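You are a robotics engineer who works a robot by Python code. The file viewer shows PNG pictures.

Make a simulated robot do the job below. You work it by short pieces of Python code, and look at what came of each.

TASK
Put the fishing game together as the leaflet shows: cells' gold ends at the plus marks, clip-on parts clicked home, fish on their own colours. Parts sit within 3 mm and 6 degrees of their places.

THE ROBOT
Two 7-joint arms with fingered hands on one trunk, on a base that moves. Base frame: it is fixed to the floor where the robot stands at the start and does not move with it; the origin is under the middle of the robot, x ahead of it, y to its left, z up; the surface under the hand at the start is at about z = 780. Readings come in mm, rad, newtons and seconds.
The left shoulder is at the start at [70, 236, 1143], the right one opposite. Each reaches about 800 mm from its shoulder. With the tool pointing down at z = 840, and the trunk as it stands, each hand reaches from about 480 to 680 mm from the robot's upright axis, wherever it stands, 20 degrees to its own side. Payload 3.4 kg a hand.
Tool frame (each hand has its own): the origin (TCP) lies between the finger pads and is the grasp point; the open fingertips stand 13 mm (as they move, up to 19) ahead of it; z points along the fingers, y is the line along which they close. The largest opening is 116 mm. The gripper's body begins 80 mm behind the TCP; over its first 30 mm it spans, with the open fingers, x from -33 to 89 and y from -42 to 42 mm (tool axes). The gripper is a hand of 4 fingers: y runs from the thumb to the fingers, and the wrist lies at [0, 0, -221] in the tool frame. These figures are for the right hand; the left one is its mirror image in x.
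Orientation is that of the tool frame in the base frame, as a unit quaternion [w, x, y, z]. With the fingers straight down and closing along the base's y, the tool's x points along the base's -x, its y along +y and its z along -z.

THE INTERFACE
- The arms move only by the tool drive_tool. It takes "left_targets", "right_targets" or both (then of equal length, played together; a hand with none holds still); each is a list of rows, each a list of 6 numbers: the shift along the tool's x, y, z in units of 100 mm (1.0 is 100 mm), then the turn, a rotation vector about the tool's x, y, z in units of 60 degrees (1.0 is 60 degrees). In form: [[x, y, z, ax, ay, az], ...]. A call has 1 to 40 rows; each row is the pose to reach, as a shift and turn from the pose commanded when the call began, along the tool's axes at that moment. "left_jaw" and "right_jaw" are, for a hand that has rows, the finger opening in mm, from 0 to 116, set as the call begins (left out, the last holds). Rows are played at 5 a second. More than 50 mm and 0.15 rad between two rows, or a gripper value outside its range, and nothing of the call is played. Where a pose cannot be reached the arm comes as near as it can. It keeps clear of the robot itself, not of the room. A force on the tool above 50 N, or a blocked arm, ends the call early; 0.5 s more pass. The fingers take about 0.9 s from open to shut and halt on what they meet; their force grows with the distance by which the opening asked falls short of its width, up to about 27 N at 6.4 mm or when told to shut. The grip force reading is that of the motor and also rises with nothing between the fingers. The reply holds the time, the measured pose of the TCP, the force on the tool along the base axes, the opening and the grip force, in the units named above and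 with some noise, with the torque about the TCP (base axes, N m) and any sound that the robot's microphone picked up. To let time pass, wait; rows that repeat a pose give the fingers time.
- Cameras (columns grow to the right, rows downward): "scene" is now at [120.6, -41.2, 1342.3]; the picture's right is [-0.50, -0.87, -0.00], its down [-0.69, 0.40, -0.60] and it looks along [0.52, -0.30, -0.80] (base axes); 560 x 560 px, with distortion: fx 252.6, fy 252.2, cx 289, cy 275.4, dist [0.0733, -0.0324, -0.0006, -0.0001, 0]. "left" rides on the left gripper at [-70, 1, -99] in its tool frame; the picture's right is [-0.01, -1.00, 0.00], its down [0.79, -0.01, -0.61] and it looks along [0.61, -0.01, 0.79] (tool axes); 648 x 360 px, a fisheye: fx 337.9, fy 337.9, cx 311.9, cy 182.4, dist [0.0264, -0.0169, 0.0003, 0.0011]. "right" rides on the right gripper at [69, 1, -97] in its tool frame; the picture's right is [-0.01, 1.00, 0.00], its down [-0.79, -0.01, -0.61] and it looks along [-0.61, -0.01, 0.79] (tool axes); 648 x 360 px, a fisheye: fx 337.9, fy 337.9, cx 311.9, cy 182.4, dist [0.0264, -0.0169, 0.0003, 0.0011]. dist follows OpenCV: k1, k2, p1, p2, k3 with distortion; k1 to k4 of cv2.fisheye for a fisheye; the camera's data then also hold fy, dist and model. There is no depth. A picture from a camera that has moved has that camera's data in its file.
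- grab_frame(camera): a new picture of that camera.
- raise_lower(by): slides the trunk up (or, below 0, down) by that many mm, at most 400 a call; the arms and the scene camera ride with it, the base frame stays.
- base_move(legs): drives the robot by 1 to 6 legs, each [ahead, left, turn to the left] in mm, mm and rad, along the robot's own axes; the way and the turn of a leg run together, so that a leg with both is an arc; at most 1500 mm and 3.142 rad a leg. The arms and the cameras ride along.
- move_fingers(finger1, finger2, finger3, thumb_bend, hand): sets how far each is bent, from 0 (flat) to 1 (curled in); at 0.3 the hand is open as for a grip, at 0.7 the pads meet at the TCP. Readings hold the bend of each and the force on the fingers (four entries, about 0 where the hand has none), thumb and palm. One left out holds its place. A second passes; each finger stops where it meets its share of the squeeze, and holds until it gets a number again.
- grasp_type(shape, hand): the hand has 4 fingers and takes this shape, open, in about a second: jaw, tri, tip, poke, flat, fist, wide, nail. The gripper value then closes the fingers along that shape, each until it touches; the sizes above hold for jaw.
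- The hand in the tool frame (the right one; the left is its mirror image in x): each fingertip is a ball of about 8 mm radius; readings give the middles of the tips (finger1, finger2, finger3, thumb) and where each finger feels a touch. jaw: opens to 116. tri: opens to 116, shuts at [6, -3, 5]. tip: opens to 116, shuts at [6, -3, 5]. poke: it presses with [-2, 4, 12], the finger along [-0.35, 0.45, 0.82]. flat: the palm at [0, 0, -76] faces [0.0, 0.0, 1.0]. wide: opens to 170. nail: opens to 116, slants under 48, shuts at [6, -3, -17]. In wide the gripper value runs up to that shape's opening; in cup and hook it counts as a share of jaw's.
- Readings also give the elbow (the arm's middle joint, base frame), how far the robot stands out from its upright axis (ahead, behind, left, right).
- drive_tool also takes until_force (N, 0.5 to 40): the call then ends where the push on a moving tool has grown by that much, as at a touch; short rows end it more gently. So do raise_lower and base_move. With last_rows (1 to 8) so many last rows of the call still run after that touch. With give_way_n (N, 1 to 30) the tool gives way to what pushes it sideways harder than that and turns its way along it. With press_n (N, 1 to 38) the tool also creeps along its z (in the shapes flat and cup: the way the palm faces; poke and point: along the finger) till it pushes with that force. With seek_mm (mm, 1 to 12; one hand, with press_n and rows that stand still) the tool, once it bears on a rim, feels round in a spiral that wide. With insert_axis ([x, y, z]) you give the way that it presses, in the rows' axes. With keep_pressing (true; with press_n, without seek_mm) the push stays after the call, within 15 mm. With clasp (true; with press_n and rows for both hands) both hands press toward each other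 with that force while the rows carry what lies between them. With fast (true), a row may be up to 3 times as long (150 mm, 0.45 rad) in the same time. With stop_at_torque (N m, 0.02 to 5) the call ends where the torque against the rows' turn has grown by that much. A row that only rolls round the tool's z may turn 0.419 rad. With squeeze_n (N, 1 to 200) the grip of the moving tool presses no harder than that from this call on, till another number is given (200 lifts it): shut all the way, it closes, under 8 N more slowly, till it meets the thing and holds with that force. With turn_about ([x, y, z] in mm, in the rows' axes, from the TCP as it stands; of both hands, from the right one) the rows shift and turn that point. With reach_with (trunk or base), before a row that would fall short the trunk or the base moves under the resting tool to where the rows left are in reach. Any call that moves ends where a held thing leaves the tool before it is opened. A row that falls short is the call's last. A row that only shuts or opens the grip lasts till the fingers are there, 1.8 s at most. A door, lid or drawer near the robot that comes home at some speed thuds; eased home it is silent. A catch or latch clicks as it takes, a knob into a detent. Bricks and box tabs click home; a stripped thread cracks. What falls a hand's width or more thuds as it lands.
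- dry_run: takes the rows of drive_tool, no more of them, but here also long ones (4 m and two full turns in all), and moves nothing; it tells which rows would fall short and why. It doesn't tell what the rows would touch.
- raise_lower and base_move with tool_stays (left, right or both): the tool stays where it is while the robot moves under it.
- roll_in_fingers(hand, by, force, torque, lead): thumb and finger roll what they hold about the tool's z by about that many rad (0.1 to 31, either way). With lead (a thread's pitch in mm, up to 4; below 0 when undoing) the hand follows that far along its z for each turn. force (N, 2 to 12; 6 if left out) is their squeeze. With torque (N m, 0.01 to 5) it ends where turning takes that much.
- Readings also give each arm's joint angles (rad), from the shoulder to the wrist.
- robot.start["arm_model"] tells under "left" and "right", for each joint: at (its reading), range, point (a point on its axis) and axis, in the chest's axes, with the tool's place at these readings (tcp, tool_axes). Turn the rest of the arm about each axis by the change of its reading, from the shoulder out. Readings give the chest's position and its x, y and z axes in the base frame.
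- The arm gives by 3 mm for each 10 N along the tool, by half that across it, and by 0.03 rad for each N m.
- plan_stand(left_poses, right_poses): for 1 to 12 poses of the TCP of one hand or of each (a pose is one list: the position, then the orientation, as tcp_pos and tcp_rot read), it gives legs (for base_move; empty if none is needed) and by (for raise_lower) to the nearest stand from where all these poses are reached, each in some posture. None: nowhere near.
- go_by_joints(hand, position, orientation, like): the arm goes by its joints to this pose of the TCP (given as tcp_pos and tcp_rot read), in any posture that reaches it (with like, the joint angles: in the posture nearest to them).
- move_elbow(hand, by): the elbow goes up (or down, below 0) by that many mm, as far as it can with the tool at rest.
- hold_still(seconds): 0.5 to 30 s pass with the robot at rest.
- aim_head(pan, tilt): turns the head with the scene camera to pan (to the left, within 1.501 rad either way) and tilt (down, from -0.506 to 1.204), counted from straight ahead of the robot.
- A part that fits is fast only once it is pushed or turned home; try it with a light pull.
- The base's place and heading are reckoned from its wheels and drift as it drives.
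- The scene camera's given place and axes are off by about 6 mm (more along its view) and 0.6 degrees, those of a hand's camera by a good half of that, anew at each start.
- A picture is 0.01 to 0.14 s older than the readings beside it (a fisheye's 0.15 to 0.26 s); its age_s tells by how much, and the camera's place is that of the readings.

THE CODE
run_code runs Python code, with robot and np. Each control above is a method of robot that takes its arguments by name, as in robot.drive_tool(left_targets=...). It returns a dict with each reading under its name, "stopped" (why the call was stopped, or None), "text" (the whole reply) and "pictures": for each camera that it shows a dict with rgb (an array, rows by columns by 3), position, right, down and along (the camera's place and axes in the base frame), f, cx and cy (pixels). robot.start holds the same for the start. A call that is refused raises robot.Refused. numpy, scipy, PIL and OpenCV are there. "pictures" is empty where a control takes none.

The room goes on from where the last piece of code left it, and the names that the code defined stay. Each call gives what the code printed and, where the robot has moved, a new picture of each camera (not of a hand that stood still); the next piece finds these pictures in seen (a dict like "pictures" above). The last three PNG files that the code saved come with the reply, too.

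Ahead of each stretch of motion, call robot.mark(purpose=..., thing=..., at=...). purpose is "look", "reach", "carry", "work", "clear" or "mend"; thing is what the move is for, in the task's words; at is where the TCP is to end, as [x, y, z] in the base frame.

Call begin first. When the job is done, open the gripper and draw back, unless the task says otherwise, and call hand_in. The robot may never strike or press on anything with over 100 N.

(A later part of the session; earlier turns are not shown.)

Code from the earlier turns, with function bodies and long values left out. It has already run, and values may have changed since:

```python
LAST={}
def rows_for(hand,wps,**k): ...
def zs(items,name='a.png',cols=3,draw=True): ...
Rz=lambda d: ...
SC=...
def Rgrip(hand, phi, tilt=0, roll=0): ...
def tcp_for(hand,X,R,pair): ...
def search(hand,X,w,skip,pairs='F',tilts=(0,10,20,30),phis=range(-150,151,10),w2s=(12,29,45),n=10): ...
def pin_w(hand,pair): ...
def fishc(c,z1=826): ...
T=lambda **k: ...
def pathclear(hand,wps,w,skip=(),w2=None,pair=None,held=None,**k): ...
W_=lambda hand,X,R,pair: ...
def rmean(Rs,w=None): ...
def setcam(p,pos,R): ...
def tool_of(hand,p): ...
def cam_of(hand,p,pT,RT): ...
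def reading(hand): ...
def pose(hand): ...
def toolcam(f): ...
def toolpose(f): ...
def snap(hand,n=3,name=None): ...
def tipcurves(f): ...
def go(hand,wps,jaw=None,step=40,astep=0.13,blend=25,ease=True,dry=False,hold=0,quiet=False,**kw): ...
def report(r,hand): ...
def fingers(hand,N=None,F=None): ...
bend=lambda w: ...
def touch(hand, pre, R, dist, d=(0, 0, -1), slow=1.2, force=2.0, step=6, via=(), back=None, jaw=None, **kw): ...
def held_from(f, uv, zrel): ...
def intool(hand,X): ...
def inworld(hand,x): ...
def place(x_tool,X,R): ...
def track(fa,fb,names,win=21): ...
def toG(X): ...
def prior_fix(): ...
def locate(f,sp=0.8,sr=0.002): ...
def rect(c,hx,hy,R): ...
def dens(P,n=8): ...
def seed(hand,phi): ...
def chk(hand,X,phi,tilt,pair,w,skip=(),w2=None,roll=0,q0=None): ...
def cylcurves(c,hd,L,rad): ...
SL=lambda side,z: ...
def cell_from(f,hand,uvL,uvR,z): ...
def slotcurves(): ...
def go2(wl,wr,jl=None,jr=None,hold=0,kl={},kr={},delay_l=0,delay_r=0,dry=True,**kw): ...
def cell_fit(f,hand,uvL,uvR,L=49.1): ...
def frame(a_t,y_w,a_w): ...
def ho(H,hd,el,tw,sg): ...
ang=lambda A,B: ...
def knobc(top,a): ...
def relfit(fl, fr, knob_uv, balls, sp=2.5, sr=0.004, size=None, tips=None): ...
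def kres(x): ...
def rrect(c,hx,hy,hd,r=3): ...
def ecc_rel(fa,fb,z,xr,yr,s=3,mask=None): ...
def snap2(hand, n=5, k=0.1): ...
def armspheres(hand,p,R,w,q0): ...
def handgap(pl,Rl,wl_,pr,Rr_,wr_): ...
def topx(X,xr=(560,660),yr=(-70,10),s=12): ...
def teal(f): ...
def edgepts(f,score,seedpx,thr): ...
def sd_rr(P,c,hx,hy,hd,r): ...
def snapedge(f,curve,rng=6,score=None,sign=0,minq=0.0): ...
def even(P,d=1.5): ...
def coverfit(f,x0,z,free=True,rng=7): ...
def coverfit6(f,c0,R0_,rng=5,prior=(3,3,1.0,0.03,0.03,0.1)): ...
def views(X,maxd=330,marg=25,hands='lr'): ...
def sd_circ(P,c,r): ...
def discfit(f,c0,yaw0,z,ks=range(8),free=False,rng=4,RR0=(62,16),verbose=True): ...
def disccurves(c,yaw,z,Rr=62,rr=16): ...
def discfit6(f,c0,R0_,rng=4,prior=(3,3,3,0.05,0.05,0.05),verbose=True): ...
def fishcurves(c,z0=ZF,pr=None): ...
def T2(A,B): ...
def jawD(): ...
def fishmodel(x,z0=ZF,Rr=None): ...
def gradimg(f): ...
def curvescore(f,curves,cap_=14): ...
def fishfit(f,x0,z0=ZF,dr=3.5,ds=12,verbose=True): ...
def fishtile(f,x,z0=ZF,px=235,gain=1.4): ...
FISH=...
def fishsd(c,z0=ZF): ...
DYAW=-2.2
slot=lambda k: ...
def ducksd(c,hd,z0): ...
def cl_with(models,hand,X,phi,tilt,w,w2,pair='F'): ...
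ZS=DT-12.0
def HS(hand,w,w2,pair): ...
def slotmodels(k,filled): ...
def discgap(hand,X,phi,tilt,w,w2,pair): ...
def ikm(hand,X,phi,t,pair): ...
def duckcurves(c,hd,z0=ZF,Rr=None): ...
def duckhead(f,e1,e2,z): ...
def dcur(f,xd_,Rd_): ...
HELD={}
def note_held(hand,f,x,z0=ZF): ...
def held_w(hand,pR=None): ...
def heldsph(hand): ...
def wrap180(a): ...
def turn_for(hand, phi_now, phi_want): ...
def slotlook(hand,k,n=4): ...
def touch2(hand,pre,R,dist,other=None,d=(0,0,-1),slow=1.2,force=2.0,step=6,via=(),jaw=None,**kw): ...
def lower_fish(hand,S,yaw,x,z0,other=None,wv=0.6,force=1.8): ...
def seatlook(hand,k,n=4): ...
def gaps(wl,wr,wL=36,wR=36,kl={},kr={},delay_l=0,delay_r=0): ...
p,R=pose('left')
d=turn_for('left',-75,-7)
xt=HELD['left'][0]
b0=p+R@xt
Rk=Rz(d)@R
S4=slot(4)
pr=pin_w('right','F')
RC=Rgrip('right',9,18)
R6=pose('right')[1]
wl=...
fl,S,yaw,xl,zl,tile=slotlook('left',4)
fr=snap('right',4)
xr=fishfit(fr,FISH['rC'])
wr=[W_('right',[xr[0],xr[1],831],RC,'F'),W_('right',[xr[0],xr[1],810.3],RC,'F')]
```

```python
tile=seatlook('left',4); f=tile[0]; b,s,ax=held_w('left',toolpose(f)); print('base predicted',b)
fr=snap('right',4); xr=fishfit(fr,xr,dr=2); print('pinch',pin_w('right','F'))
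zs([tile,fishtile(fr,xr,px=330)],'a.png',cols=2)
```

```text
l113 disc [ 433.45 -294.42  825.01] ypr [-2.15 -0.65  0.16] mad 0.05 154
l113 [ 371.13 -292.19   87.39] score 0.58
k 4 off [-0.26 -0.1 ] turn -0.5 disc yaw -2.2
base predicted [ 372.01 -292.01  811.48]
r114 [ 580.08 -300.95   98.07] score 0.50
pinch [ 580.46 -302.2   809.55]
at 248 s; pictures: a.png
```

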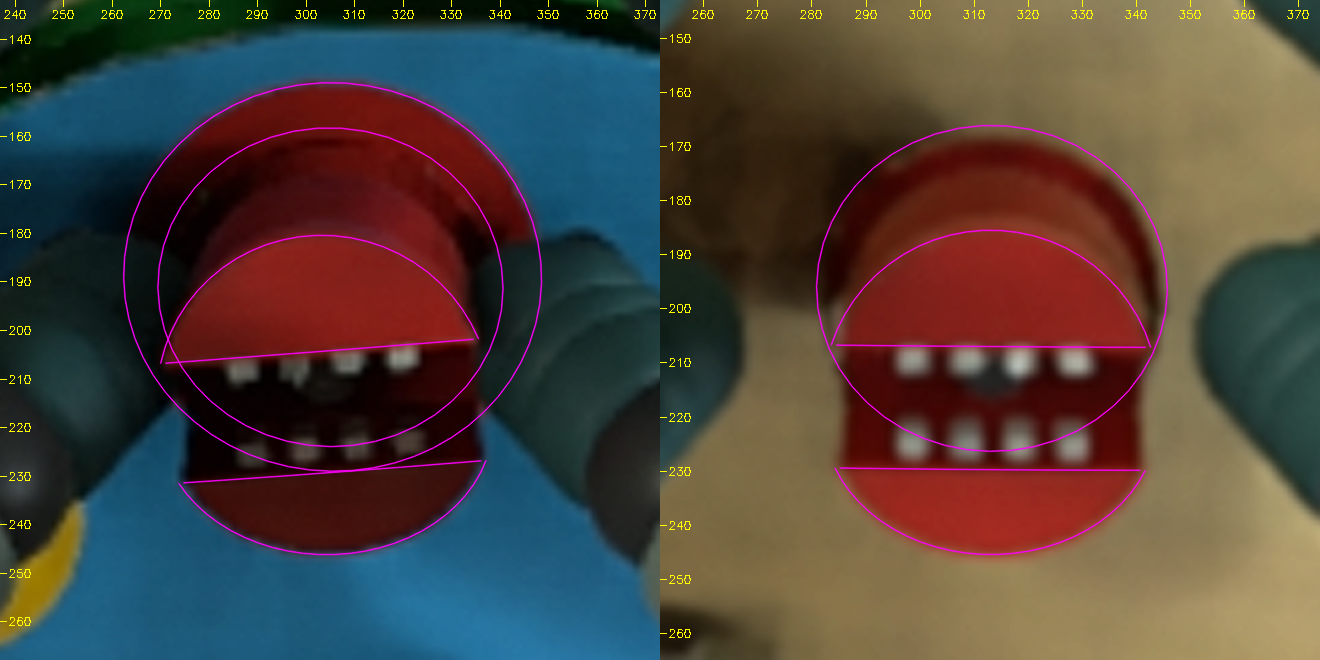

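```python
robot.mark(purpose='clear',thing='red fish',at=[float(v) for v in pose('left')[0]+[0,0,45]])
r=fingers('left',F=0.58)
tile=seatlook('left',4); SC['s4']=fishsd(slot(4),ZS)
robot.mark(purpose='reach',thing='red fish',at=[float(v) for v in pose('right')[0]])
r=fingers('right',F=0.685)
f=snap2('right',4); x2=fishfit(f,xr,dr=2); note_held('right',f,x2)
zs([tile,fishtile(f,x2,px=330)],'a.png',cols=2)
```

```text
t 248.7 left [ 356.7 -288.8  845.4] F [0.0, -0.2, -0.1] w 36.8 gf 0.1 ff [0.0, 0.1, 0.1, 0.0, 0.0, 0.1]
  >> left_mean force: [-0.14, -0.2, 0.29]
  >> right_mean force: [0.06, 0.03, -0.09]
  tips [[-19.0, 26.2, 4.8], [19.0, 25.9, 7.1], [19.1, -26.4, 7.2], [-17.7, -26.1, 4.6]] [0.58, 0.57, 0.57, 0.58]
l115 disc [ 433.29 -294.52  825.16] ypr [-2.23 -0.61 -0.11] mad 0.05 183
l115 [ 370.83 -291.81   87.43] score 0.58
k 4 off [-0.41  0.3 ] turn -0.3 disc yaw -2.2
t 249.7 right [ 565.  -306.2  820.1] F [-0.2, 0.9, 1.6] w 35.6 gf 5.7 ff [0.0, 5.8, 5.8, 0.0, 0.0, 0.0]
  >> left_mean force: [0.29, -0.1, -0.04]
  >> right_mean force: [0.24, -0.42, 0.82]
  >> right_touch: [-, [-19.0, 11.8, 6.3], [-19.2, -12.6, 7.0], -]
  tips [[18.4, 24.8, 3.4], [-19.0, 18.3, 7.0], [-19.2, -18.1, 7.2], [19.6, -25.0, 3.9]] [0.58, 0.63, 0.62, 0.58]
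r116 [ 579.8  -303.07   98.22] score 0.50
at 250 s; pictures: scene, a.png
```

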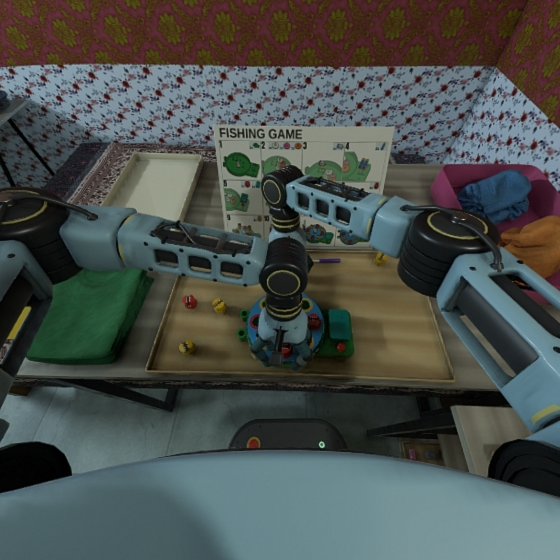

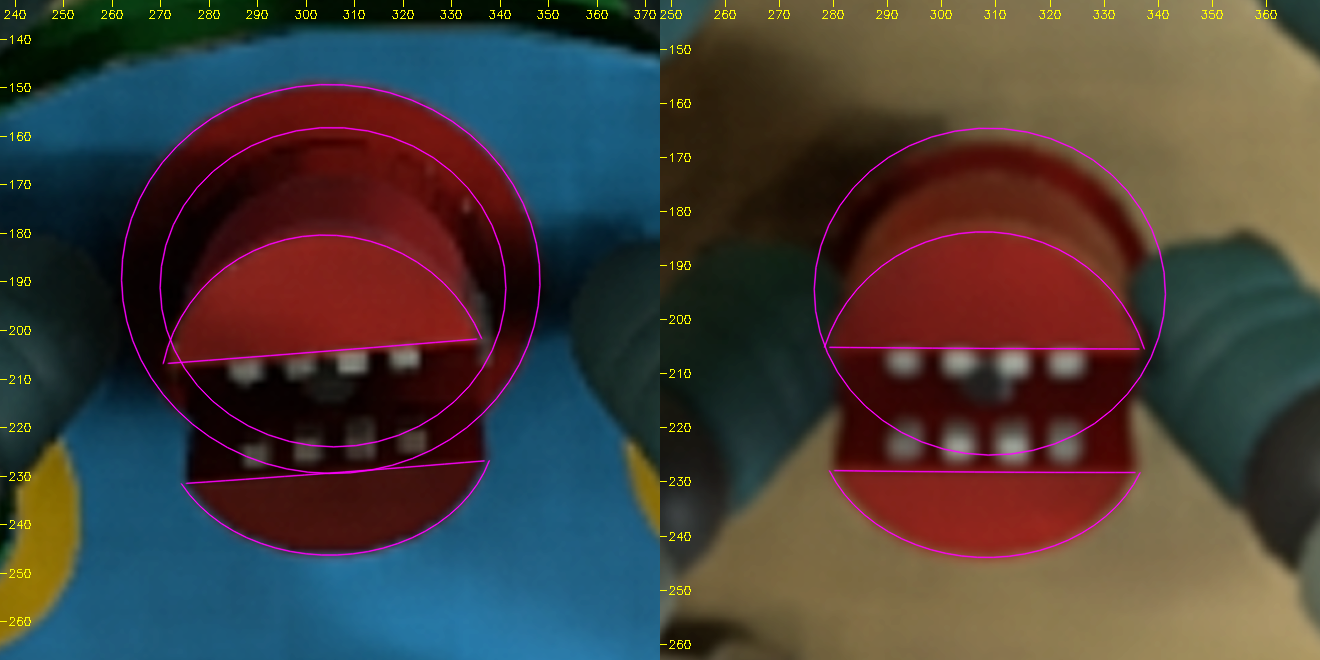

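```python
p,R=pose('right'); d=turn_for('right',9,-2); print(d)
xt=HELD['right'][0]; b0=p+R@xt; Rk=Rz(d)@R; S0=slot(0)
wr=[place(xt,b0+[0,0,58],R),place(xt,[S0[0],S0[1],846],Rk),place(xt,[S0[0],S0[1],830],Rk)]
kr=dict(step=26,blend=22)
print(pathclear('right',wr,36,skip=('rC',),w2=23,pair='F',held=heldsph('right'),**kr))
pl=pin_w('left','F'); RA=Rgrip('left',12,18); R4=pose('left')[1]
wl=[W_('left',pl+[-3,0,48],R4,'F'),W_('left',[385,-200,888],Rgrip('left',0,17),'F'),W_('left',[*FISH['rA'][:2],868],RA,'F'),W_('left',[*FISH['rA'][:2],838],RA,'F')]
print(pathclear('left',wl,36))
chk('left',[*FISH['rA'][:2],810.3],12,18,'F',36,skip=('rA',))
for dr_ in (0,2,3,4): print(dr_,gaps(wl,wr,kr=kr,delay_r=dr_))
```

```text
-10.422866464326972
[(5.0, 'disc', 'held', [481.0, -296.0, 865.0]), (6.5, 'floor', 'held', [564.0, -305.0, 827.0]), (12.1, 'duck', 'tipN', [481.0, -296.0, 865.0]), (13.9, 'rim', 'tipN', [564.0, -305.0, 827.0])]
[(3.9, 's4', 'tipF', [355.0, -289.0, 853.0]), (9.6, 'disc', 'tipF', [355.0, -289.0, 853.0]), (12.6, 'rA', 'tipF', [481.0, -68.0, 849.0]), (21.2, 'rim', 'tipF', [355.0, -289.0, 853.0])]
left F phi 12 tilt 18 [(16.8, 'floor', 'tipF'), (18.3, 'yB', 'midN'), (21.5, 'wallL', 'tipF')] ik 0.48 [ 1.3   0.94 -1.6   1.75  1.64 -1.52 -0.56]
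0 [40, 53, 64, 59, 56, 49, 74, 100, 110, 111]
2 [38, 53, 78, 85, 85, 78, 81, 101, 110, 111]
3 [38, 53, 79, 90, 93, 89, 90, 107, 111, 112, 111]
4 [38, 53, 79, 93, 94, 96, 100, 115, 116, 114, 112, 111]
at 250 s; pictures: none, as the robot has not moved
```

```python
robot.mark(purpose='carry',thing='red fish',at=[float(v) for v in place(xt,[*S0,ZS],Rk)[0]])
r=go2(wl,wr,hold=2,kr=kr)
SC.pop('rC')
fr,S,yaw,xr,zr,tile=slotlook('right',0)
fl=snap('left',4); xl=fishfit(fl,FISH['rA']); print('pinch',pin_w('left','F'),LAST['left_fingertips'])
zs([tile,fishtile(fl,xl,px=330)],'a.png',cols=2)
```

```text
t 253.3 left [481.9 -68.3 847.9] F [-0.2, 0.7, 0.3] w 36.8 gf 0.0 ff [0.0, 0.0, 0.0, 0.0, 0.0, 0.0]
  >> left_mean force: [0.12, -0.06, -0.18]
  >> right_mean force: [-0.07, 0.16, 0.12]
  >> right_touch: [-, [-18.4, 12.6, 7.1], [-19.2, -13.0, 6.7], -]
  rows 12 err [ 1.16 -0.16 -0.73] q [1.525, 0.953, -1.791, 1.791, 1.756, -1.48, -0.545]
t 253.3 right [ 479.  -296.1  865.2] F [-1.0, -0.4, 0.1] w 35.6 gf 5.3 ff [0.0, 5.5, 5.4, 0.0, 0.0, 0.0]
  >> left_mean force: [0.12, -0.06, -0.18]
  >> right_mean force: [-0.07, 0.16, 0.12]
  >> right_touch: [-, [-18.4, 12.6, 7.1], [-19.2, -13.0, 6.7], -]
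  rows 12 err [-1.54 -0.05  0.48] q [1.379, 0.255, -1.562, 1.473, 1.682, -1.618, -0.326]
r117 disc [ 434.44 -295.05  823.75] ypr [-2.1  -0.17 -0.06] mad 0.05 227
r117 [ 495.78 -297.8    87.43] score 0.56
slot [ 496.5  -297.32  823.93] yaw -2.1 | fish predicted [ 495.46 -297.84  829.94] 87.8 seen [ 495.78 -297.8    87.43]
l118 [496.16 -64.75  10.71] score 0.59
pinch [497.6  -64.73 837.82] [[-19.0, 26.2, 4.8], [19.2, 26.2, 4.9], [18.4, -27.0, 4.1], [-17.7, -26.1, 4.6]]
at 253 s; pictures: scene, right, left, a.png
```

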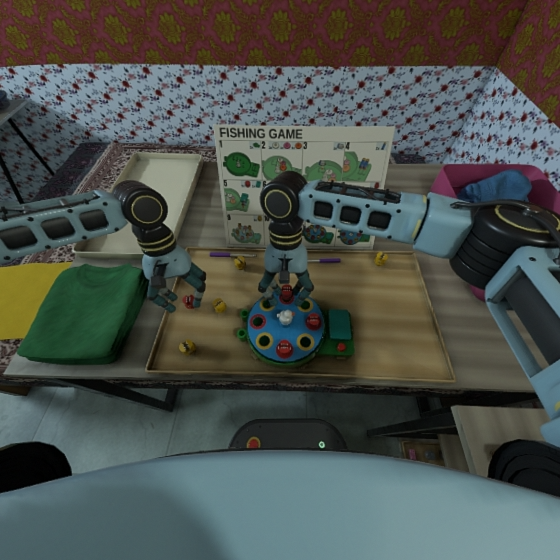

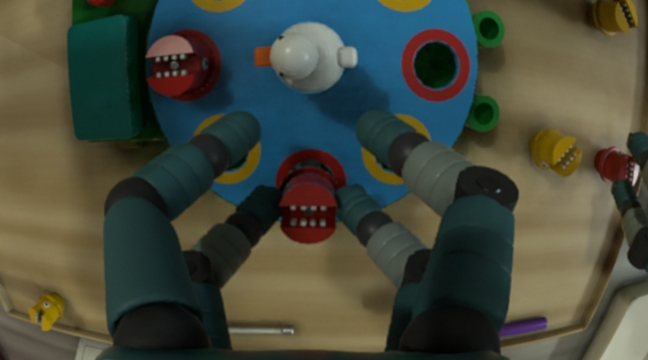

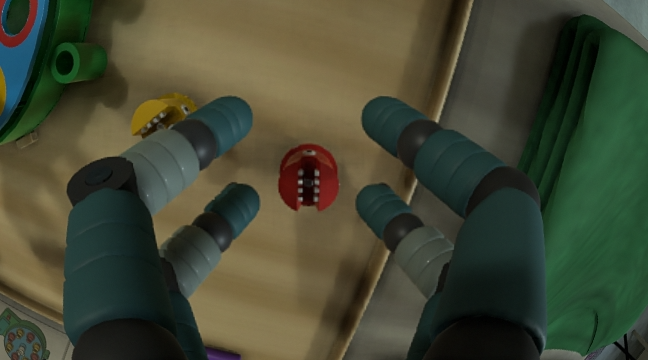

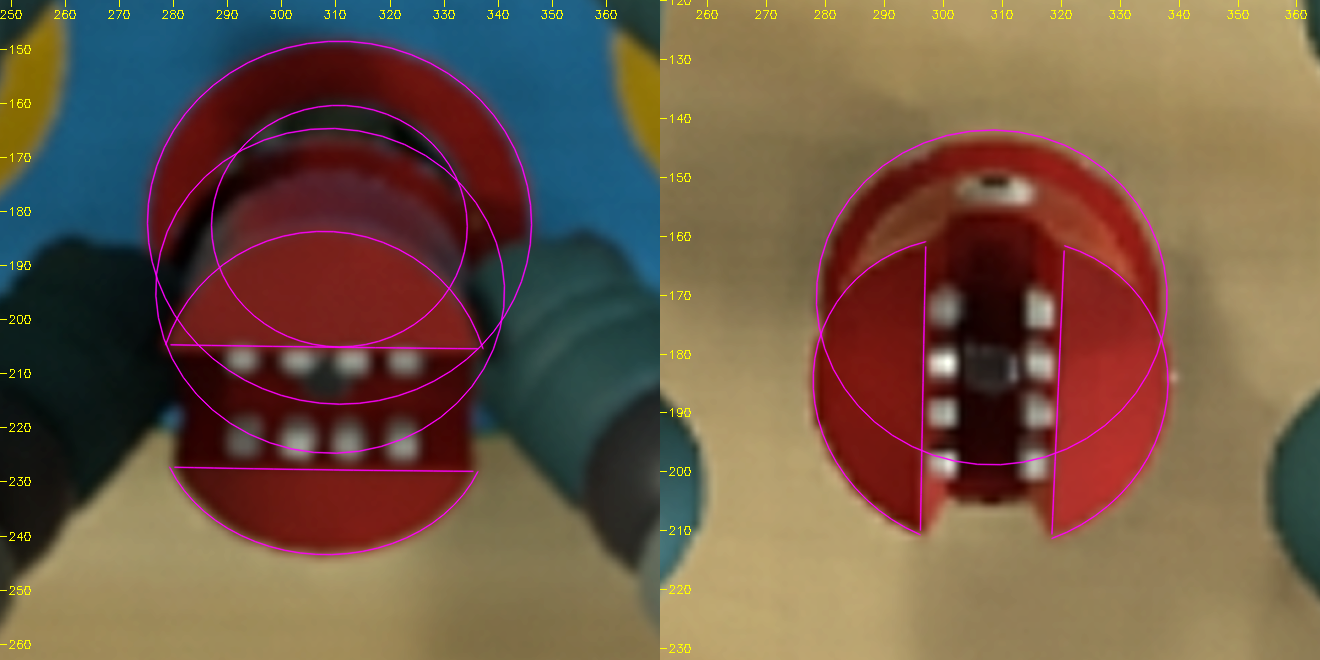

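```python
wl=[W_('left',[xl[0]+0.3,xl[1],831],RA,'F'),W_('left',[xl[0]+0.3,xl[1],810.5],RA,'F')]
print(pathclear('left',wl,36))
r=lower_fish('right',S,yaw,xr,zr,other=('left',wl))
tile=seatlook('right',0); b,s,ax=held_w('right',toolpose(tile[0])); print('base predicted',b)
fl=snap('left',4); xl=fishfit(fl,xl,dr=2); print('pinch',pin_w('left','F'))
zs([tile,fishtile(fl,xl,px=330)],'a.png',cols=2)
```

```text
[(5.0, 'rA', 'tipF', [480.0, -68.0, 827.0]), (17.0, 'floor', 'tipF', [480.0, -68.0, 821.0]), (18.4, 'yB', 'midN', [480.0, -68.0, 821.0]), (21.7, 'wallL', 'tipF', [480.0, -68.0, 821.0])]
turn 0.3 shift [ 0.84  0.41 -3.01]
t 255.6 right [ 481.4 -295.7  845.6] F [0.1, -0.4, 0.3] w 35.6 gf 5.3 ff [0.0, 5.5, 5.7, 0.1, 0.0, 0.0]
  >> right_touch: [-, [-18.6, 11.4, 6.8], [-18.9, -13.2, 6.9], -]
  went 16.0 of 16.5 off line [0.7  0.48 0.  ] stopped None
fish base (reading) [ 497.2  -296.84  810.39] wanted z 811.9
r119 disc [ 434.07 -294.56  821.57] ypr [-2.18 -0.2  -0.14] mad 0.04 176
r119 [ 496.09 -296.83   89.55] score 0.55
k 0 off [-0.03  0.1 ] turn 1.7 disc yaw -2.2
base predicted [ 496.19 -296.96  810.08]
l120 [496.21 -64.71  10.2 ] score 0.56
pinch [496.28 -64.29 811.04]
at 256 s; pictures: scene, right, left, a.png
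```

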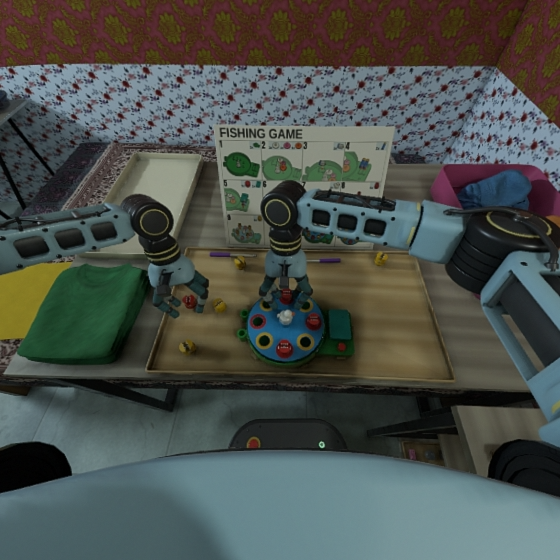

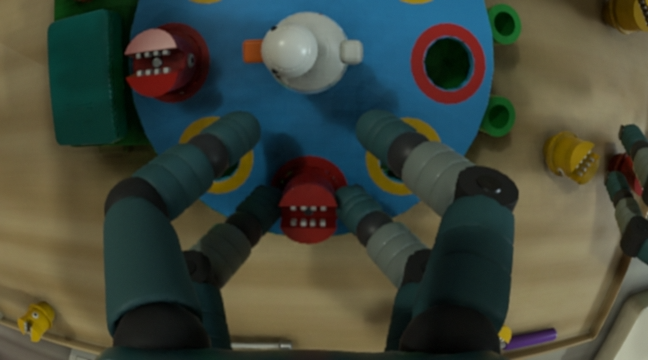

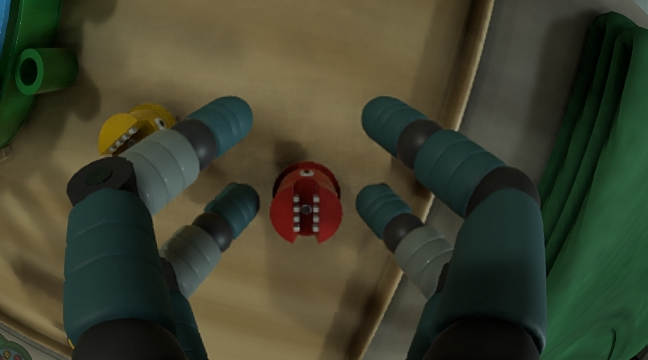

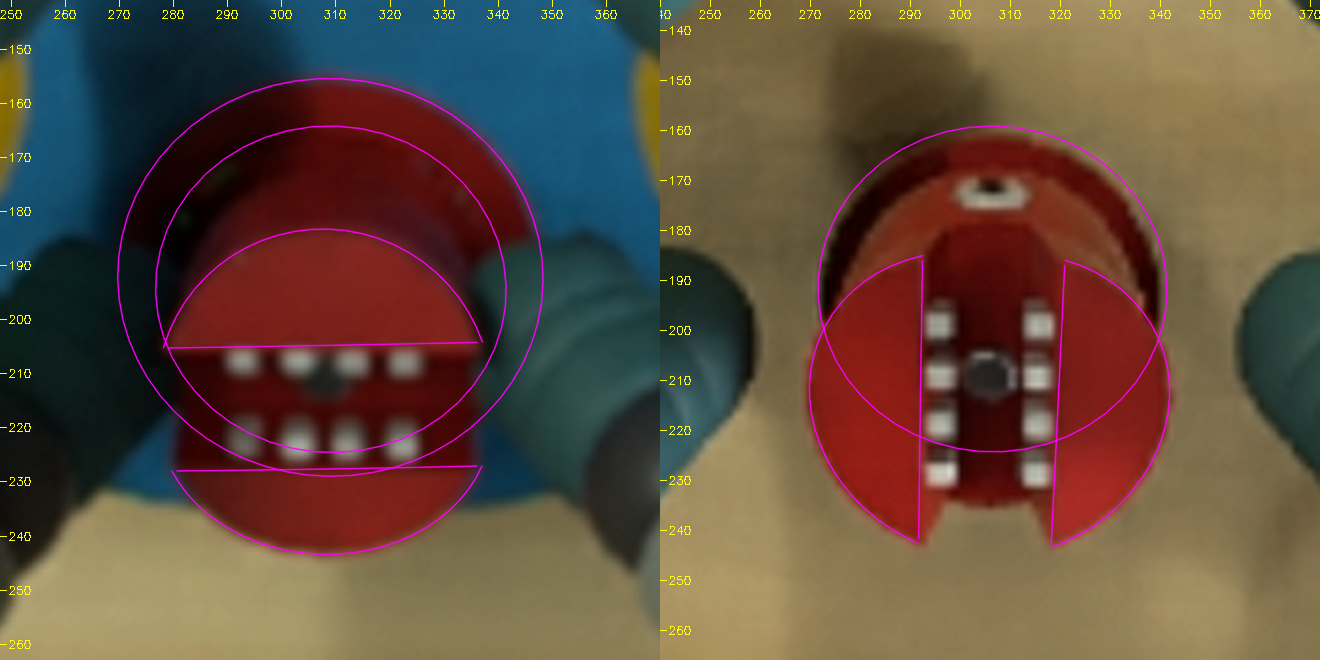

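```python
robot.mark(purpose='clear',thing='red fish',at=[float(v) for v in pose('right')[0]+[0,0,45]])
r=fingers('right',F=0.58)
tile=seatlook('right',0); SC['s0']=fishsd(slot(0),ZS)
robot.mark(purpose='reach',thing='red fish',at=[float(v) for v in pose('left')[0]])
r=fingers('left',F=0.69)
f=snap2('left',4); x2=fishfit(f,xl,dr=2); note_held('left',f,x2)
zs([tile,fishtile(f,x2,px=330)],'a.png',cols=2)
```

```text
t 256.5 right [ 481.5 -295.7  845.4] F [-0.2, 0.3, 0.1] w 35.6 gf 0.4 ff [0.0, 0.2, 0.0, 0.0, 0.1, 0.1]
  >> left_mean force: [0.12, 0.15, -0.23]
  >> right_mean force: [-0.27, -0.32, 0.1]
  tips [[18.4, 24.8, 3.4], [-19.7, 25.7, 7.4], [-19.6, -27.0, 6.6], [19.6, -25.0, 3.9]] [0.58, 0.57, 0.56, 0.58]
r121 disc [ 433.76 -294.57  822.71] ypr [-1.65  0.14 -0.14] mad 0.05 181
r121 [ 495.55 -296.17   88.16] score 0.53
k 0 off [-0.28  0.18] turn -0.2 disc yaw -1.6
t 257.5 left [481.5 -68.7 822.8] F [0.1, 0.4, 1.5] w 36.8 gf 5.5 ff [0.0, 6.0, 6.1, 0.0, 0.0, 0.0]
  >> left_mean force: [0.14, 0.0, 1.04]
  >> left_touch: [-, [18.6, 11.0, 7.7], [18.9, -12.6, 8.0], -]
  >> right_mean force: [-0.07, 0.08, 0.34]
  tips [[-19.0, 26.2, 4.8], [19.3, 17.7, 6.7], [19.4, -18.8, 7.6], [-17.7, -26.1, 4.6]] [0.58, 0.63, 0.62, 0.58]
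l122 [495.17 -63.79  10.78] score 0.56
at 258 s; pictures: scene, a.png
```

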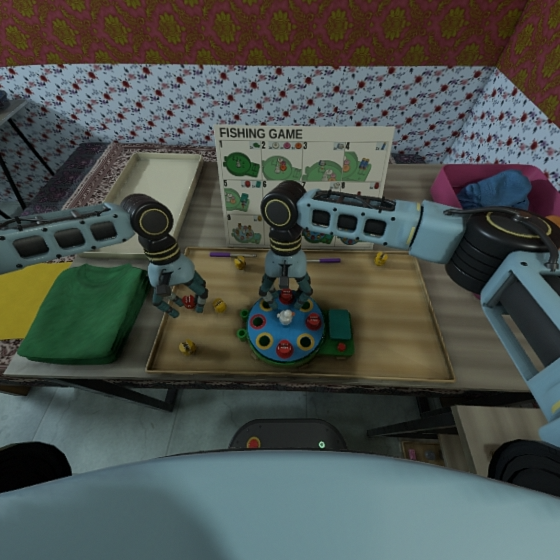

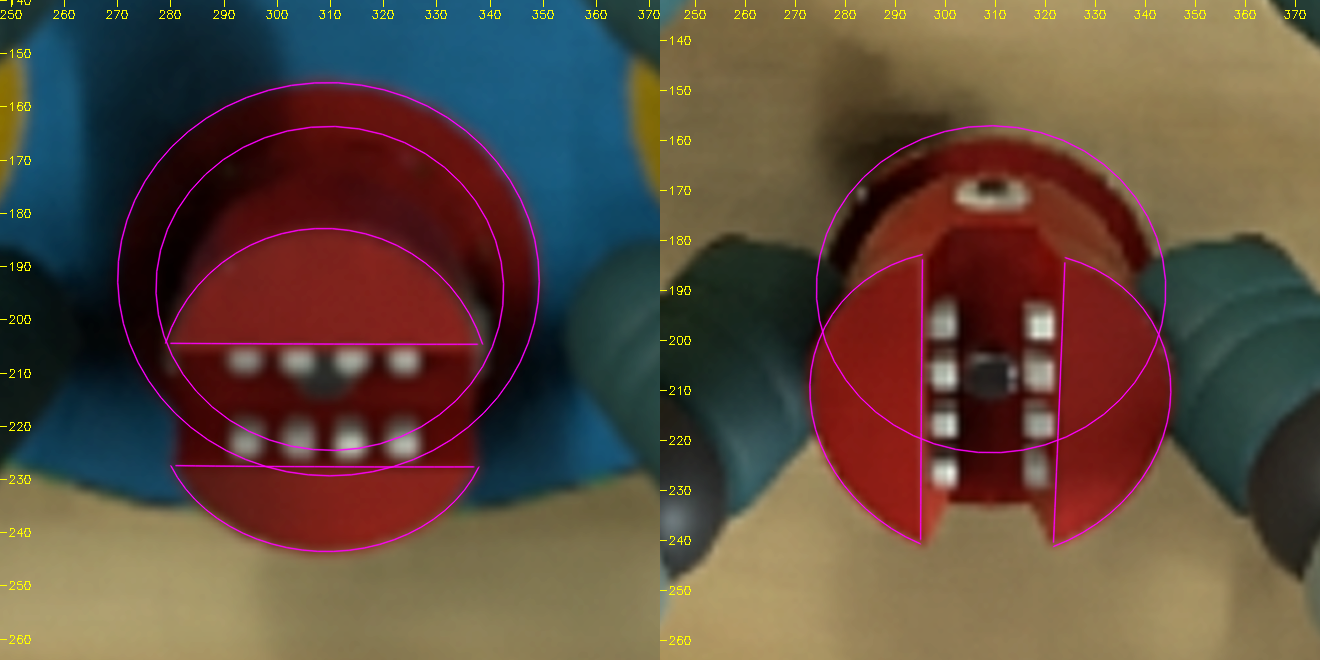

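```python
M={k:slotmodels(k,[0,2,4,6]+[j for j in (1,3,5,7) if j!=k]) for k in (1,3,5,7)}
for k in (1,3,5,7):
    a=DYAW+45*k
    for hand in ('left','right'):
        for pair,ph0,ts in (('F',a,(18,22,25,28)),('N',a+180,(-18,-22,-25,-28))):
            ph=(ph0+180)%360-180
            out=[]
            for t in ts:
                out.append('%d: %.1f %s'%(t,cl_with(M[k],hand,[*slot(k),837.5],ph,t,34,31,pair)[0],ikm(hand,[*slot(k),837.5],ph,t,pair)))
            print(k,hand,pair,'%.0f'%ph,' | '.join(out))
```

```text
1 left F 43 18: 3.2 0.56 q4 1.80 q7 0.41 | 22: 3.9 0.56 q4 1.77 q7 0.35 | 25: 4.5 0.55 q4 1.74 q7 0.31 | 28: 4.6 0.55 q4 1.71 q7 0.27
1 left N -137 -18: 3.2 0.23 q4 1.80 q7 -2.73 | -22: 3.9 0.17 q4 1.77 q7 -2.78 | -25: 4.5 0.13 q4 1.74 q7 -2.82 | -28: 4.6 0.09 q4 1.71 q7 -2.85
1 right F 43 18: 3.2 0.37 q4 1.35 q7 -0.99 | 22: 3.9 0.32 q4 1.25 q7 -1.04 | 25: 4.5 0.27 q4 1.17 q7 -1.08 | 28: 4.6 0.22 q4 1.08 q7 -1.11
1 right N -137 -18: 3.2 0.38 q4 1.35 q7 2.14 | -22: 3.9 0.32 q4 1.25 q7 2.10 | -25: 4.5 0.27 q4 1.17 q7 2.06 | -28: 4.6 0.22 q4 1.08 q7 2.02
3 left F 133 18: 3.2 0.11 q4 2.41 q7 2.44 | 22: 3.9 0.05 q4 2.46 q7 2.42 | 25: 4.5 0.01 q4 2.50 q7 2.41 | 28: 4.6 NO(5)
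3 left N -47 -18: 3.2 0.10 q4 2.41 q7 -0.65 | -22: 3.9 0.05 q4 2.46 q7 -0.65 | -25: 4.5 0.01 q4 2.50 q7 -0.65 | -28: 4.6 NO(5)
3 right F 133 18: 3.2 0.37 q4 1.90 q7 -1.99 | 22: 3.9 0.30 q4 1.88 q7 -1.96 | 25: 4.5 0.26 q4 1.86 q7 -1.94 | 28: 4.6 0.21 q4 1.84 q7 -1.92
3 right N -47 -18: 3.2 0.37 q4 1.90 q7 1.15 | -22: 3.9 0.31 q4 1.88 q7 1.18 | -25: 4.5 0.26 q4 1.86 q7 1.20 | -28: 4.6 0.22 q4 1.84 q7 1.22
5 left F -137 18: 3.2 0.38 q4 1.93 q7 -2.04 | 22: 3.9 0.32 q4 1.92 q7 -2.00 | 25: 4.5 0.27 q4 1.90 q7 -1.98 | 28: 4.6 0.23 q4 1.89 q7 -1.95
5 left N 43 -18: 3.2 0.38 q4 1.93 q7 1.10 | -22: 3.9 0.32 q4 1.91 q7 1.14 | -25: 4.5 0.27 q4 1.90 q7 1.16 | -28: 4.6 0.23 q4 1.88 q7 1.19
5 right F -137 18: 3.2 0.10 q4 2.41 q7 2.52 | 22: 3.9 0.05 q4 2.47 q7 2.50 | 25: 4.5 0.01 q4 2.51 q7 2.48 | 28: 4.6 NO(6)
5 right N 43 -18: 3.2 0.10 q4 2.41 q7 -0.55 | -22: 3.9 0.04 q4 2.47 q7 -0.54 | -25: 4.5 0.01 q4 2.51 q7 -0.53 | -28: 4.6 NO(6)
7 left F -47 18: 3.2 0.37 q4 1.35 q7 -1.05 | 22: 3.9 0.30 q4 1.25 q7 -1.09 | 25: 4.5 0.25 q4 1.17 q7 -1.13 | 28: 4.6 0.20 q4 1.08 q7 -1.16
7 left N 133 -18: 3.2 0.37 q4 1.35 q7 2.09 | -22: 3.9 0.30 q4 1.25 q7 2.05 | -25: 4.5 0.25 q4 1.17 q7 2.01 | -28: 4.6 0.20 q4 1.08 q7 1.98
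7 right F -47 18: 3.2 0.57 q4 1.84 q7 0.48 | 22: 3.9 0.58 q4 1.81 q7 0.42 | 25: 4.5 0.58 q4 1.78 q7 0.38 | 28: 4.6 0.57 q4 1.76 q7 0.34
7 right N 133 -18: 3.2 0.30 q4 1.84 q7 -2.66 | -22: 3.9 0.24 q4 1.81 q7 -2.71 | -25: 4.5 0.20 q4 1.78 q7 -2.75 | -28: 4.6 0.15 q4 1.76 q7 -2.78
at 258 s; pictures: none, as the robot has not moved
```

```python
for h,n,ph in (('right','yD',8),('left','yB',90),('left','yA',-11),('left','yC',-85),('left','yC',5),('left','yA',-101)):
    print(n,end=' '); chk(h,[*FISH[n][:2],810.3],ph,25,'F',36,skip=(n,'rA'))
p,R=pose('left'); d=turn_for('left',12,88); print(d)
xt=HELD['left'][0]; b0=p+R@xt; Rk=Rz(d)@R; S2=slot(2)
wl=[place(xt,b0+[0,0,52],R),place(xt,[S2[0]+6,S2[1]+30,848],Rk),place(xt,[S2[0],S2[1],843],Rk),place(xt,[S2[0],S2[1],830],Rk)]
kl=dict(step=32,blend=25)
print(pathclear('left',wl,36,skip=('rA',),w2=22,pair='F',held=heldsph('left'),**kl))
pr=pin_w('right','F'); RD_=Rgrip('right',8,25); R0_=pose('right')[1]
wr=[W_('right',pr+[4,0,52],R0_,'F'),W_('right',[*FISH['yD'][:2],875],RD_,'F'),W_('right',[*FISH['yD'][:2],838],RD_,'F')]
print(pathclear('right',wr,36))
print(gaps(wl,wr,kl=kl))
print(robot.dry_run(right_targets=rows_for('right',wr))['text'][:200])
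```

```text
yD right F phi 8 tilt 25 [(16.8, 'floor', 'tipF'), (28.5, 'wallF', 'tipF'), (39.4, 'leaflet', 'wrist')] ik 0.26 [ 1.39  0.34 -1.72  0.63  1.7  -1.74 -1.42]
yB left F phi 90 tilt 25 [(11.4, 'HF', 'tipN'), (16.8, 'floor', 'tipF'), (28.6, 'rim', 'tipN')] ik 0.50 [ 1.03  1.06 -1.37  2.01  1.5  -1.09  0.86]
yA left F phi -11 tilt 25 [(16.8, 'floor', 'tipF'), (21.0, 'wallN', 'tipN'), (41.9, 'wallL', 'midF')] ik 0.41 [ 1.33  0.99 -1.73  2.08  1.62 -1.59 -0.66]
yC left F phi -85 tilt 25 [(8.2, 'rodA', 'tipF'), (16.8, 'floor', 'tipF'), (26.8, 'wallF', 'tipF')] ik 0.37 [ 1.47  0.17 -1.85  1.09  1.39 -1.64 -2.1 ]
yC left F phi 5 tilt 25 [(16.8, 'floor', 'tipF'), (27.0, 'rodA', 'tipF'), (46.7, 'wallF', 'midF')] ik 0.30 [ 1.36  0.14 -1.64  0.64  1.77 -1.71 -0.98]
yA left F phi -101 tilt 25 [(14.1, 'wallN', 'tipF'), (16.8, 'floor', 'tipF'), (39.3, 'wallL', 'tipN')] ik 0.17 [ 1.51  0.82 -2.01  2.35  1.12 -1.7  -1.73]
77.02384151005575
[(5.0, 'disc', 'held', [437.0, -248.0, 866.0]), (8.6, 'floor', 'held', [480.0, -68.0, 830.0]), (9.2, 'duck', 'tipN', [437.0, -248.0, 866.0]), (18.3, 'rim', 'held', [437.0, -248.0, 866.0])]
[(3.8, 's0', 'tipF', [481.0, -295.0, 852.0]), (7.8, 'disc', 'tipF', [481.0, -295.0, 852.0]), (12.6, 'yD', 'tipF', [606.0, -552.0, 851.0]), (15.7, 'duck', 'tipN', [481.0, -295.0, 852.0])]
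[112, 121, 143, 164, 189, 215, 242, 270, 297, 297, 287, 269, 256, 242, 242]
every row is in reach
right fingertips at the last pose, as now bent (base frame): [[584.0, -531.0, 856.0], [617.0, -526.0, 838.0], [624.0, -577.0, 837.0], [591.0, -581.0, 856.0]]
at 258 s; pictures: scene
```

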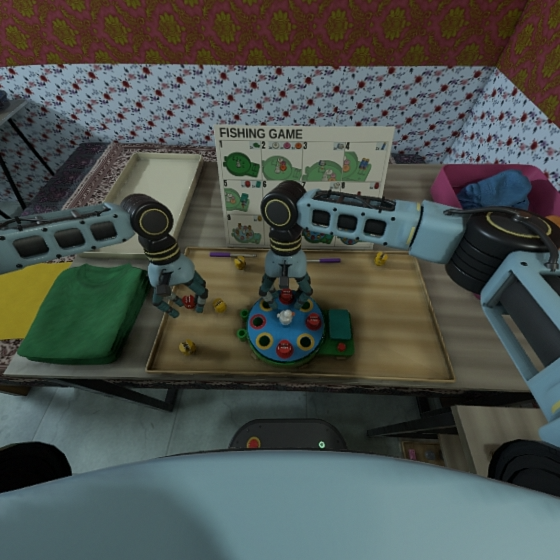

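```python
print(cl_with(slotmodels(2,[0,4,6]),'left',[*slot(2),837.5],89,18,37,35))
robot.mark(purpose='carry',thing='red fish',at=[float(v) for v in place(xt,[*S2,ZS],Rk)[0]])
r=go2(wl,wr,hold=2,kl=kl)
SC.pop('rA')
fl,S,yaw,xl,zl,tile=slotlook('left',2)
fr=snap('right',4); xr=fishfit(fr,FISH['yD'],dr=5); print('pinch',pin_w('right','F'),LAST['right_fingertips'])
zs([tile,fishtile(fr,xr,px=330)],'a.png',cols=2)
```

```text
(13.650860593065246, 'duck')
t 261.9 left [ 435.2 -250.1  865.6] F [0.5, 0.8, -0.6] w 36.8 gf 5.1 ff [0.1, 5.1, 5.1, 0.1, 0.0, 0.1]
  >> left_mean force: [0.09, -0.06, -0.2]
  >> left_touch: [-, [19.2, 12.2, 6.5], [18.6, -11.7, 8.5], -]
  >> right_mean force: [-0.17, -0.24, -0.03]
  rows 17 err [-1.75 -1.8  -0.65] q [1.515, 0.764, -1.773, 2.178, 1.449, -1.091, 1.398]
t 261.9 right [ 606.3 -554.8  851.6] F [-0.3, -0.5, 0.1] w 35.6 gf 0.0 ff [0.0, 0.1, 0.0, 0.0, 0.0, 0.0]
  >> left_mean force: [0.09, -0.06, -0.2]
  >> left_touch: [-, [19.2, 12.2, 6.5], [18.6, -11.7, 8.5], -]
  >> right_mean force: [-0.17, -0.24, -0.03]
  rows 17 err [ 0.26 -2.7   1.04] q [1.391, 0.414, -1.569, 0.757, 1.597, -1.826, -1.367]
l123 disc [ 434.84 -294.58  824.31] ypr [-1.84 -0.11  0.18] mad 0.05 185
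l123 [ 436.11 -234.34   88.78] score 0.58
slot [ 436.84 -232.52  824.51] yaw -1.8 | fish predicted [ 435.49 -234.36  829.82] 87.7 seen [ 436.11 -234.34   88.78]
r124 [ 620.76 -550.44  146.3 ] score 0.49
pinch [ 621.21 -552.1   838.08] [[18.4, 24.8, 3.4], [-19.7, 27.2, 5.2], [-19.3, -25.9, 5.7], [19.6, -25.0, 3.9]]
at 262 s; pictures: scene, right, left, a.png
```

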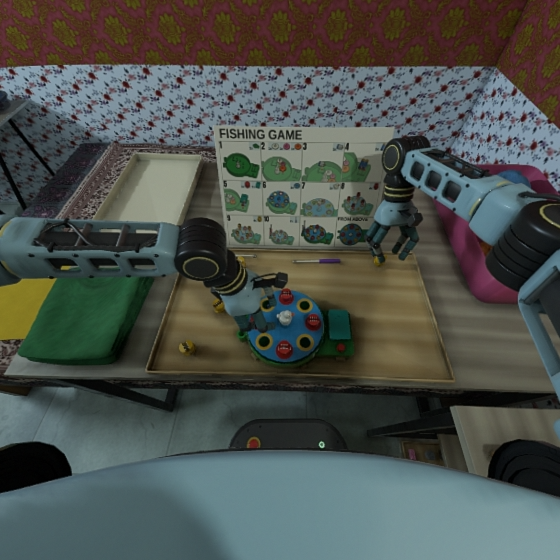

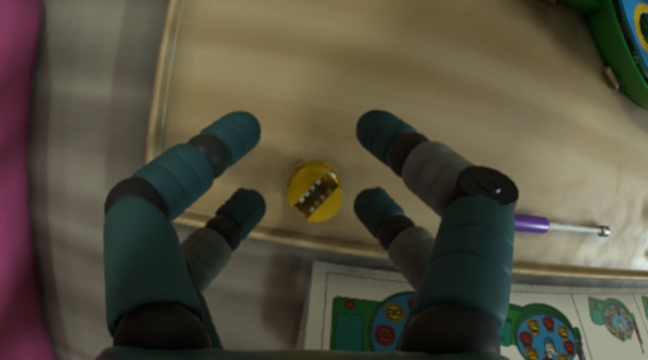

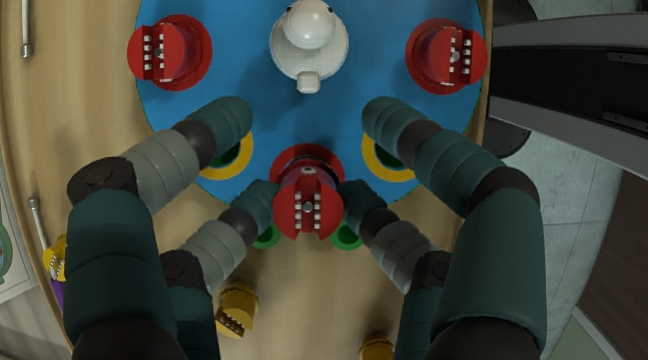

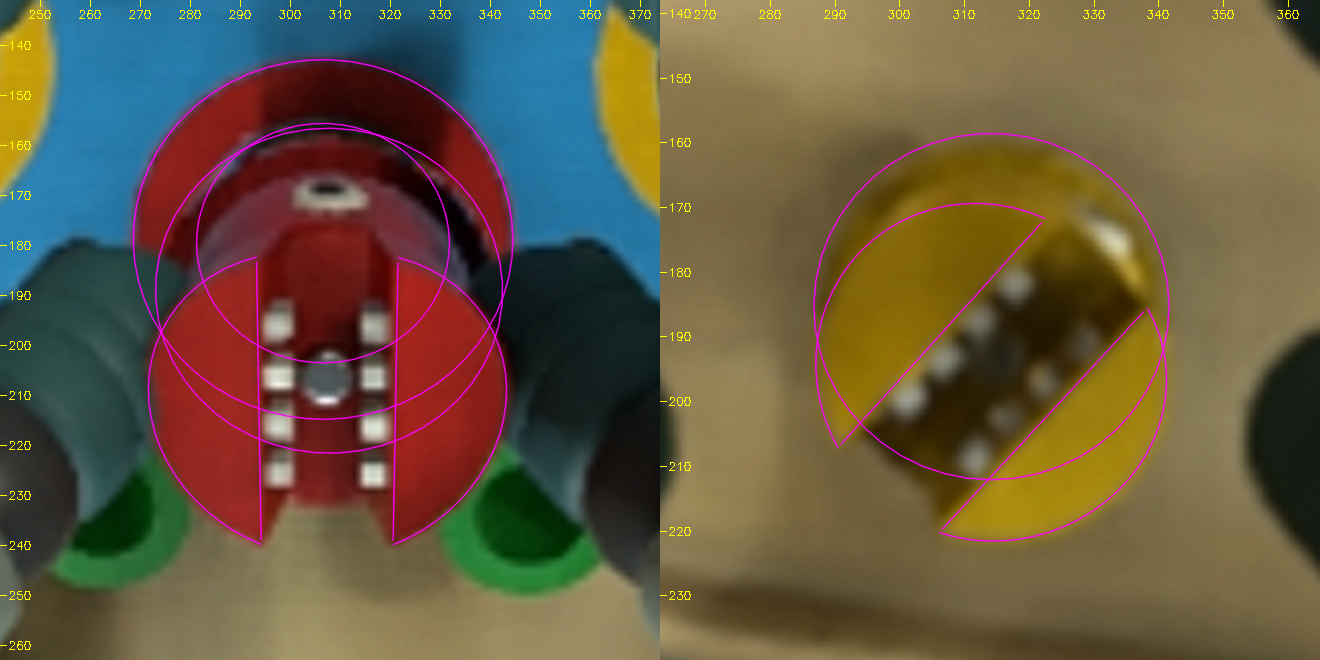

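```python
RD_=Rgrip('right',11,25)
wr=[W_('right',[xr[0]+0.3,xr[1],831],RD_,'F'),W_('right',[xr[0]+0.3,xr[1],810.5],RD_,'F')]
print(pathclear('right',wr,36))
r=lower_fish('left',S,yaw,xl,zl,other=('right',wr))
tile=seatlook('left',2); b,s,ax=held_w('left',toolpose(tile[0])); print('base predicted',b)
fr=snap('right',4); xr=fishfit(fr,xr,dr=2); print('pinch',pin_w('right','F'))
zs([tile,fishtile(fr,xr,px=330)],'a.png',cols=2)
```

```text
[(4.6, 'yD', 'tipF', [606.0, -553.0, 830.0]), (17.0, 'floor', 'tipF', [606.0, -553.0, 823.0]), (27.2, 'wallF', 'tipF', [606.0, -553.0, 823.0]), (40.0, 'leaflet', 'wrist', [606.0, -553.0, 823.0])]
turn -0.2 shift [ 0.93  1.83 -2.32]
t 264.1 left [ 437.6 -248.   848.2] F [0.2, -0.5, -0.1] w 36.8 gf 4.6 ff [0.0, 4.8, 5.0, 0.0, 0.0, 0.0]
  >> left_touch: [-, [18.9, 12.3, 6.9], [19.0, -12.2, 7.2], -]
  went 15.5 of 16.5 off line [0.72 0.11 0.  ] stopped None
fish base (reading) [ 437.56 -232.41  811.47] wanted z 812.5
l125 disc [ 433.81 -295.67  822.46] ypr [-2.6  -0.13 -0.03] mad 0.04 182
l125 [ 437.21 -232.32   88.96] score 0.52
k 2 off [0.58 1.32] turn 1.6 disc yaw -2.6
base predicted [ 436.54 -232.68  811.3 ]
r126 [ 621.35 -551.66  146.52] score 0.47
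pinch [ 621.75 -550.26  810.31]
at 264 s; pictures: scene, right, left, a.png
```

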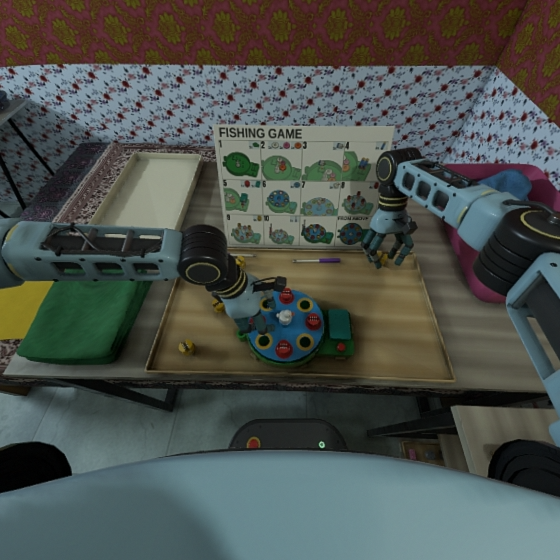

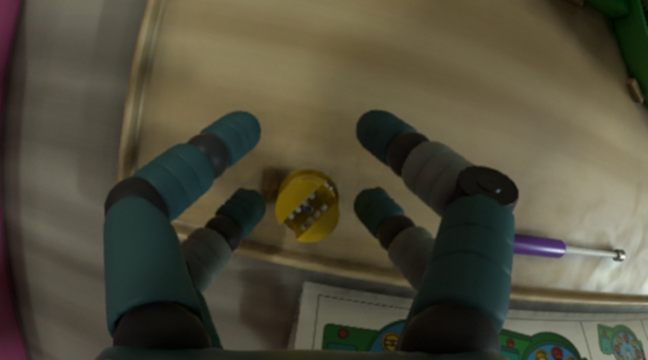

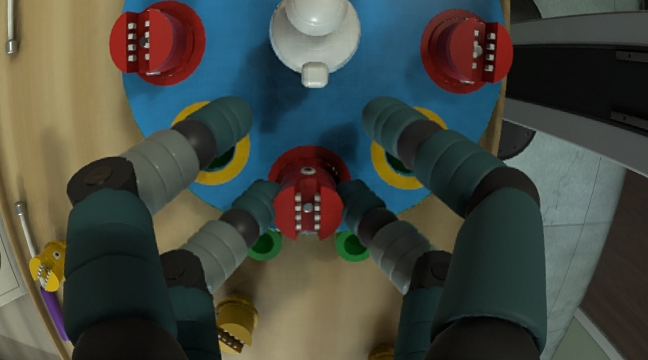

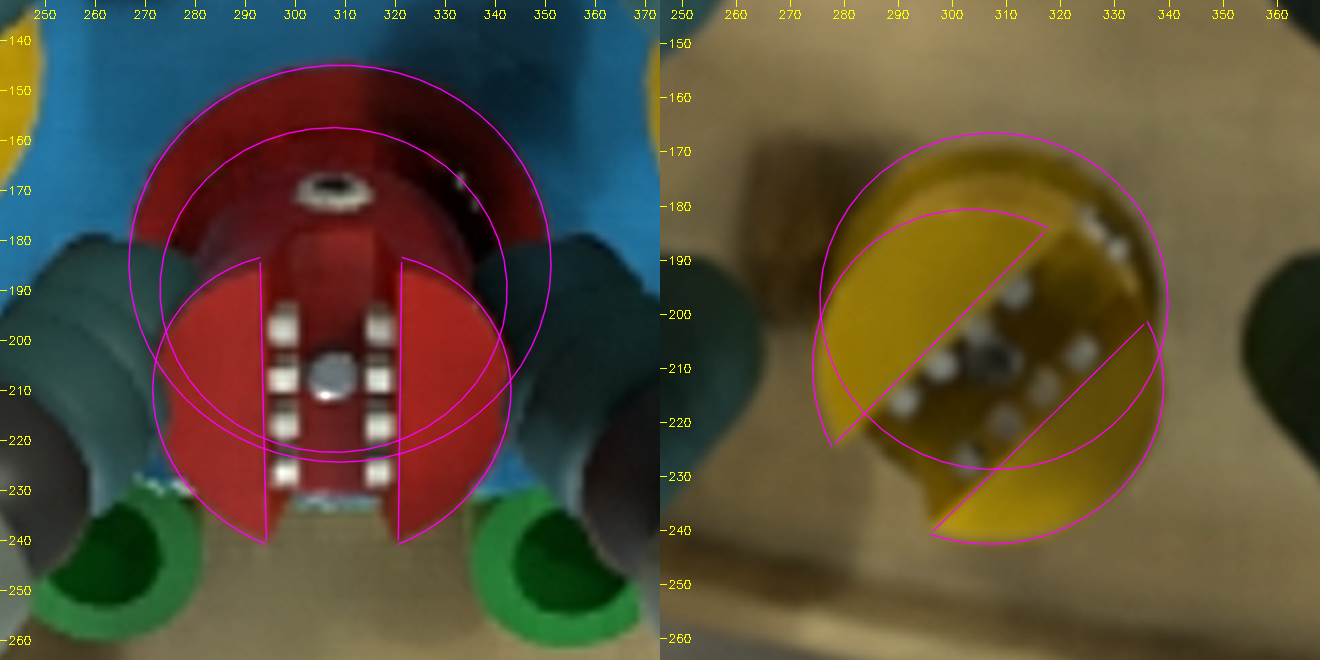

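```python
robot.mark(purpose='clear',thing='red fish',at=[float(v) for v in pose('left')[0]+[0,0,45]])
r=fingers('left',F=0.58)
tile=seatlook('left',2); SC['s2']=fishsd(slot(2),ZS)
robot.mark(purpose='reach',thing='yellow fish',at=[float(v) for v in pose('right')[0]])
r=fingers('right',F=0.69)
f=snap2('right',4); x2=fishfit(f,xr,dr=2); note_held('right',f,x2)
zs([tile,fishtile(f,x2,px=330)],'a.png',cols=2)
```

```text
t 265.0 left [ 437.5 -247.7  847.7] F [-0.4, -0.7, -0.1] w 36.8 gf 0.1 ff [0.0, 0.0, 0.0, 0.0, 0.0, 0.1]
  >> left_mean force: [-0.04, -0.17, 0.29]
  >> right_mean force: [0.08, -0.32, 0.11]
  tips [[-19.0, 26.2, 4.8], [19.2, 27.4, 4.6], [18.8, -26.9, 5.1], [-17.7, -26.1, 4.6]] [0.58, 0.57, 0.57, 0.58]
l127 disc [ 433.94 -296.28  824.68] ypr [-2.57 -0.14  0.16] mad 0.05 191
l127 [ 437.1  -234.52   87.88] score 0.55
k 2 off [ 0.37 -0.28] turn 0.5 disc yaw -2.6
t 265.9 right [ 607.1 -552.6  825.2] F [0.9, 0.6, 1.9] w 35.6 gf 6.1 ff [0.0, 5.7, 5.8, 0.1, 0.0, 0.0]
  >> left_mean force: [-0.08, -0.21, 0.16]
  >> right_mean force: [0.2, -0.16, 0.3]
  >> right_touch: [-, [-19.3, 12.8, 7.1], [-18.3, -11.5, 7.5], -]
  tips [[18.4, 24.8, 3.4], [-18.7, 18.6, 6.6], [-19.5, -18.3, 6.7], [19.6, -25.0, 3.9]] [0.58, 0.63, 0.63, 0.58]
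r128 [ 620.92 -551.03  146.09] score 0.48
at 266 s; pictures: scene, a.png
```

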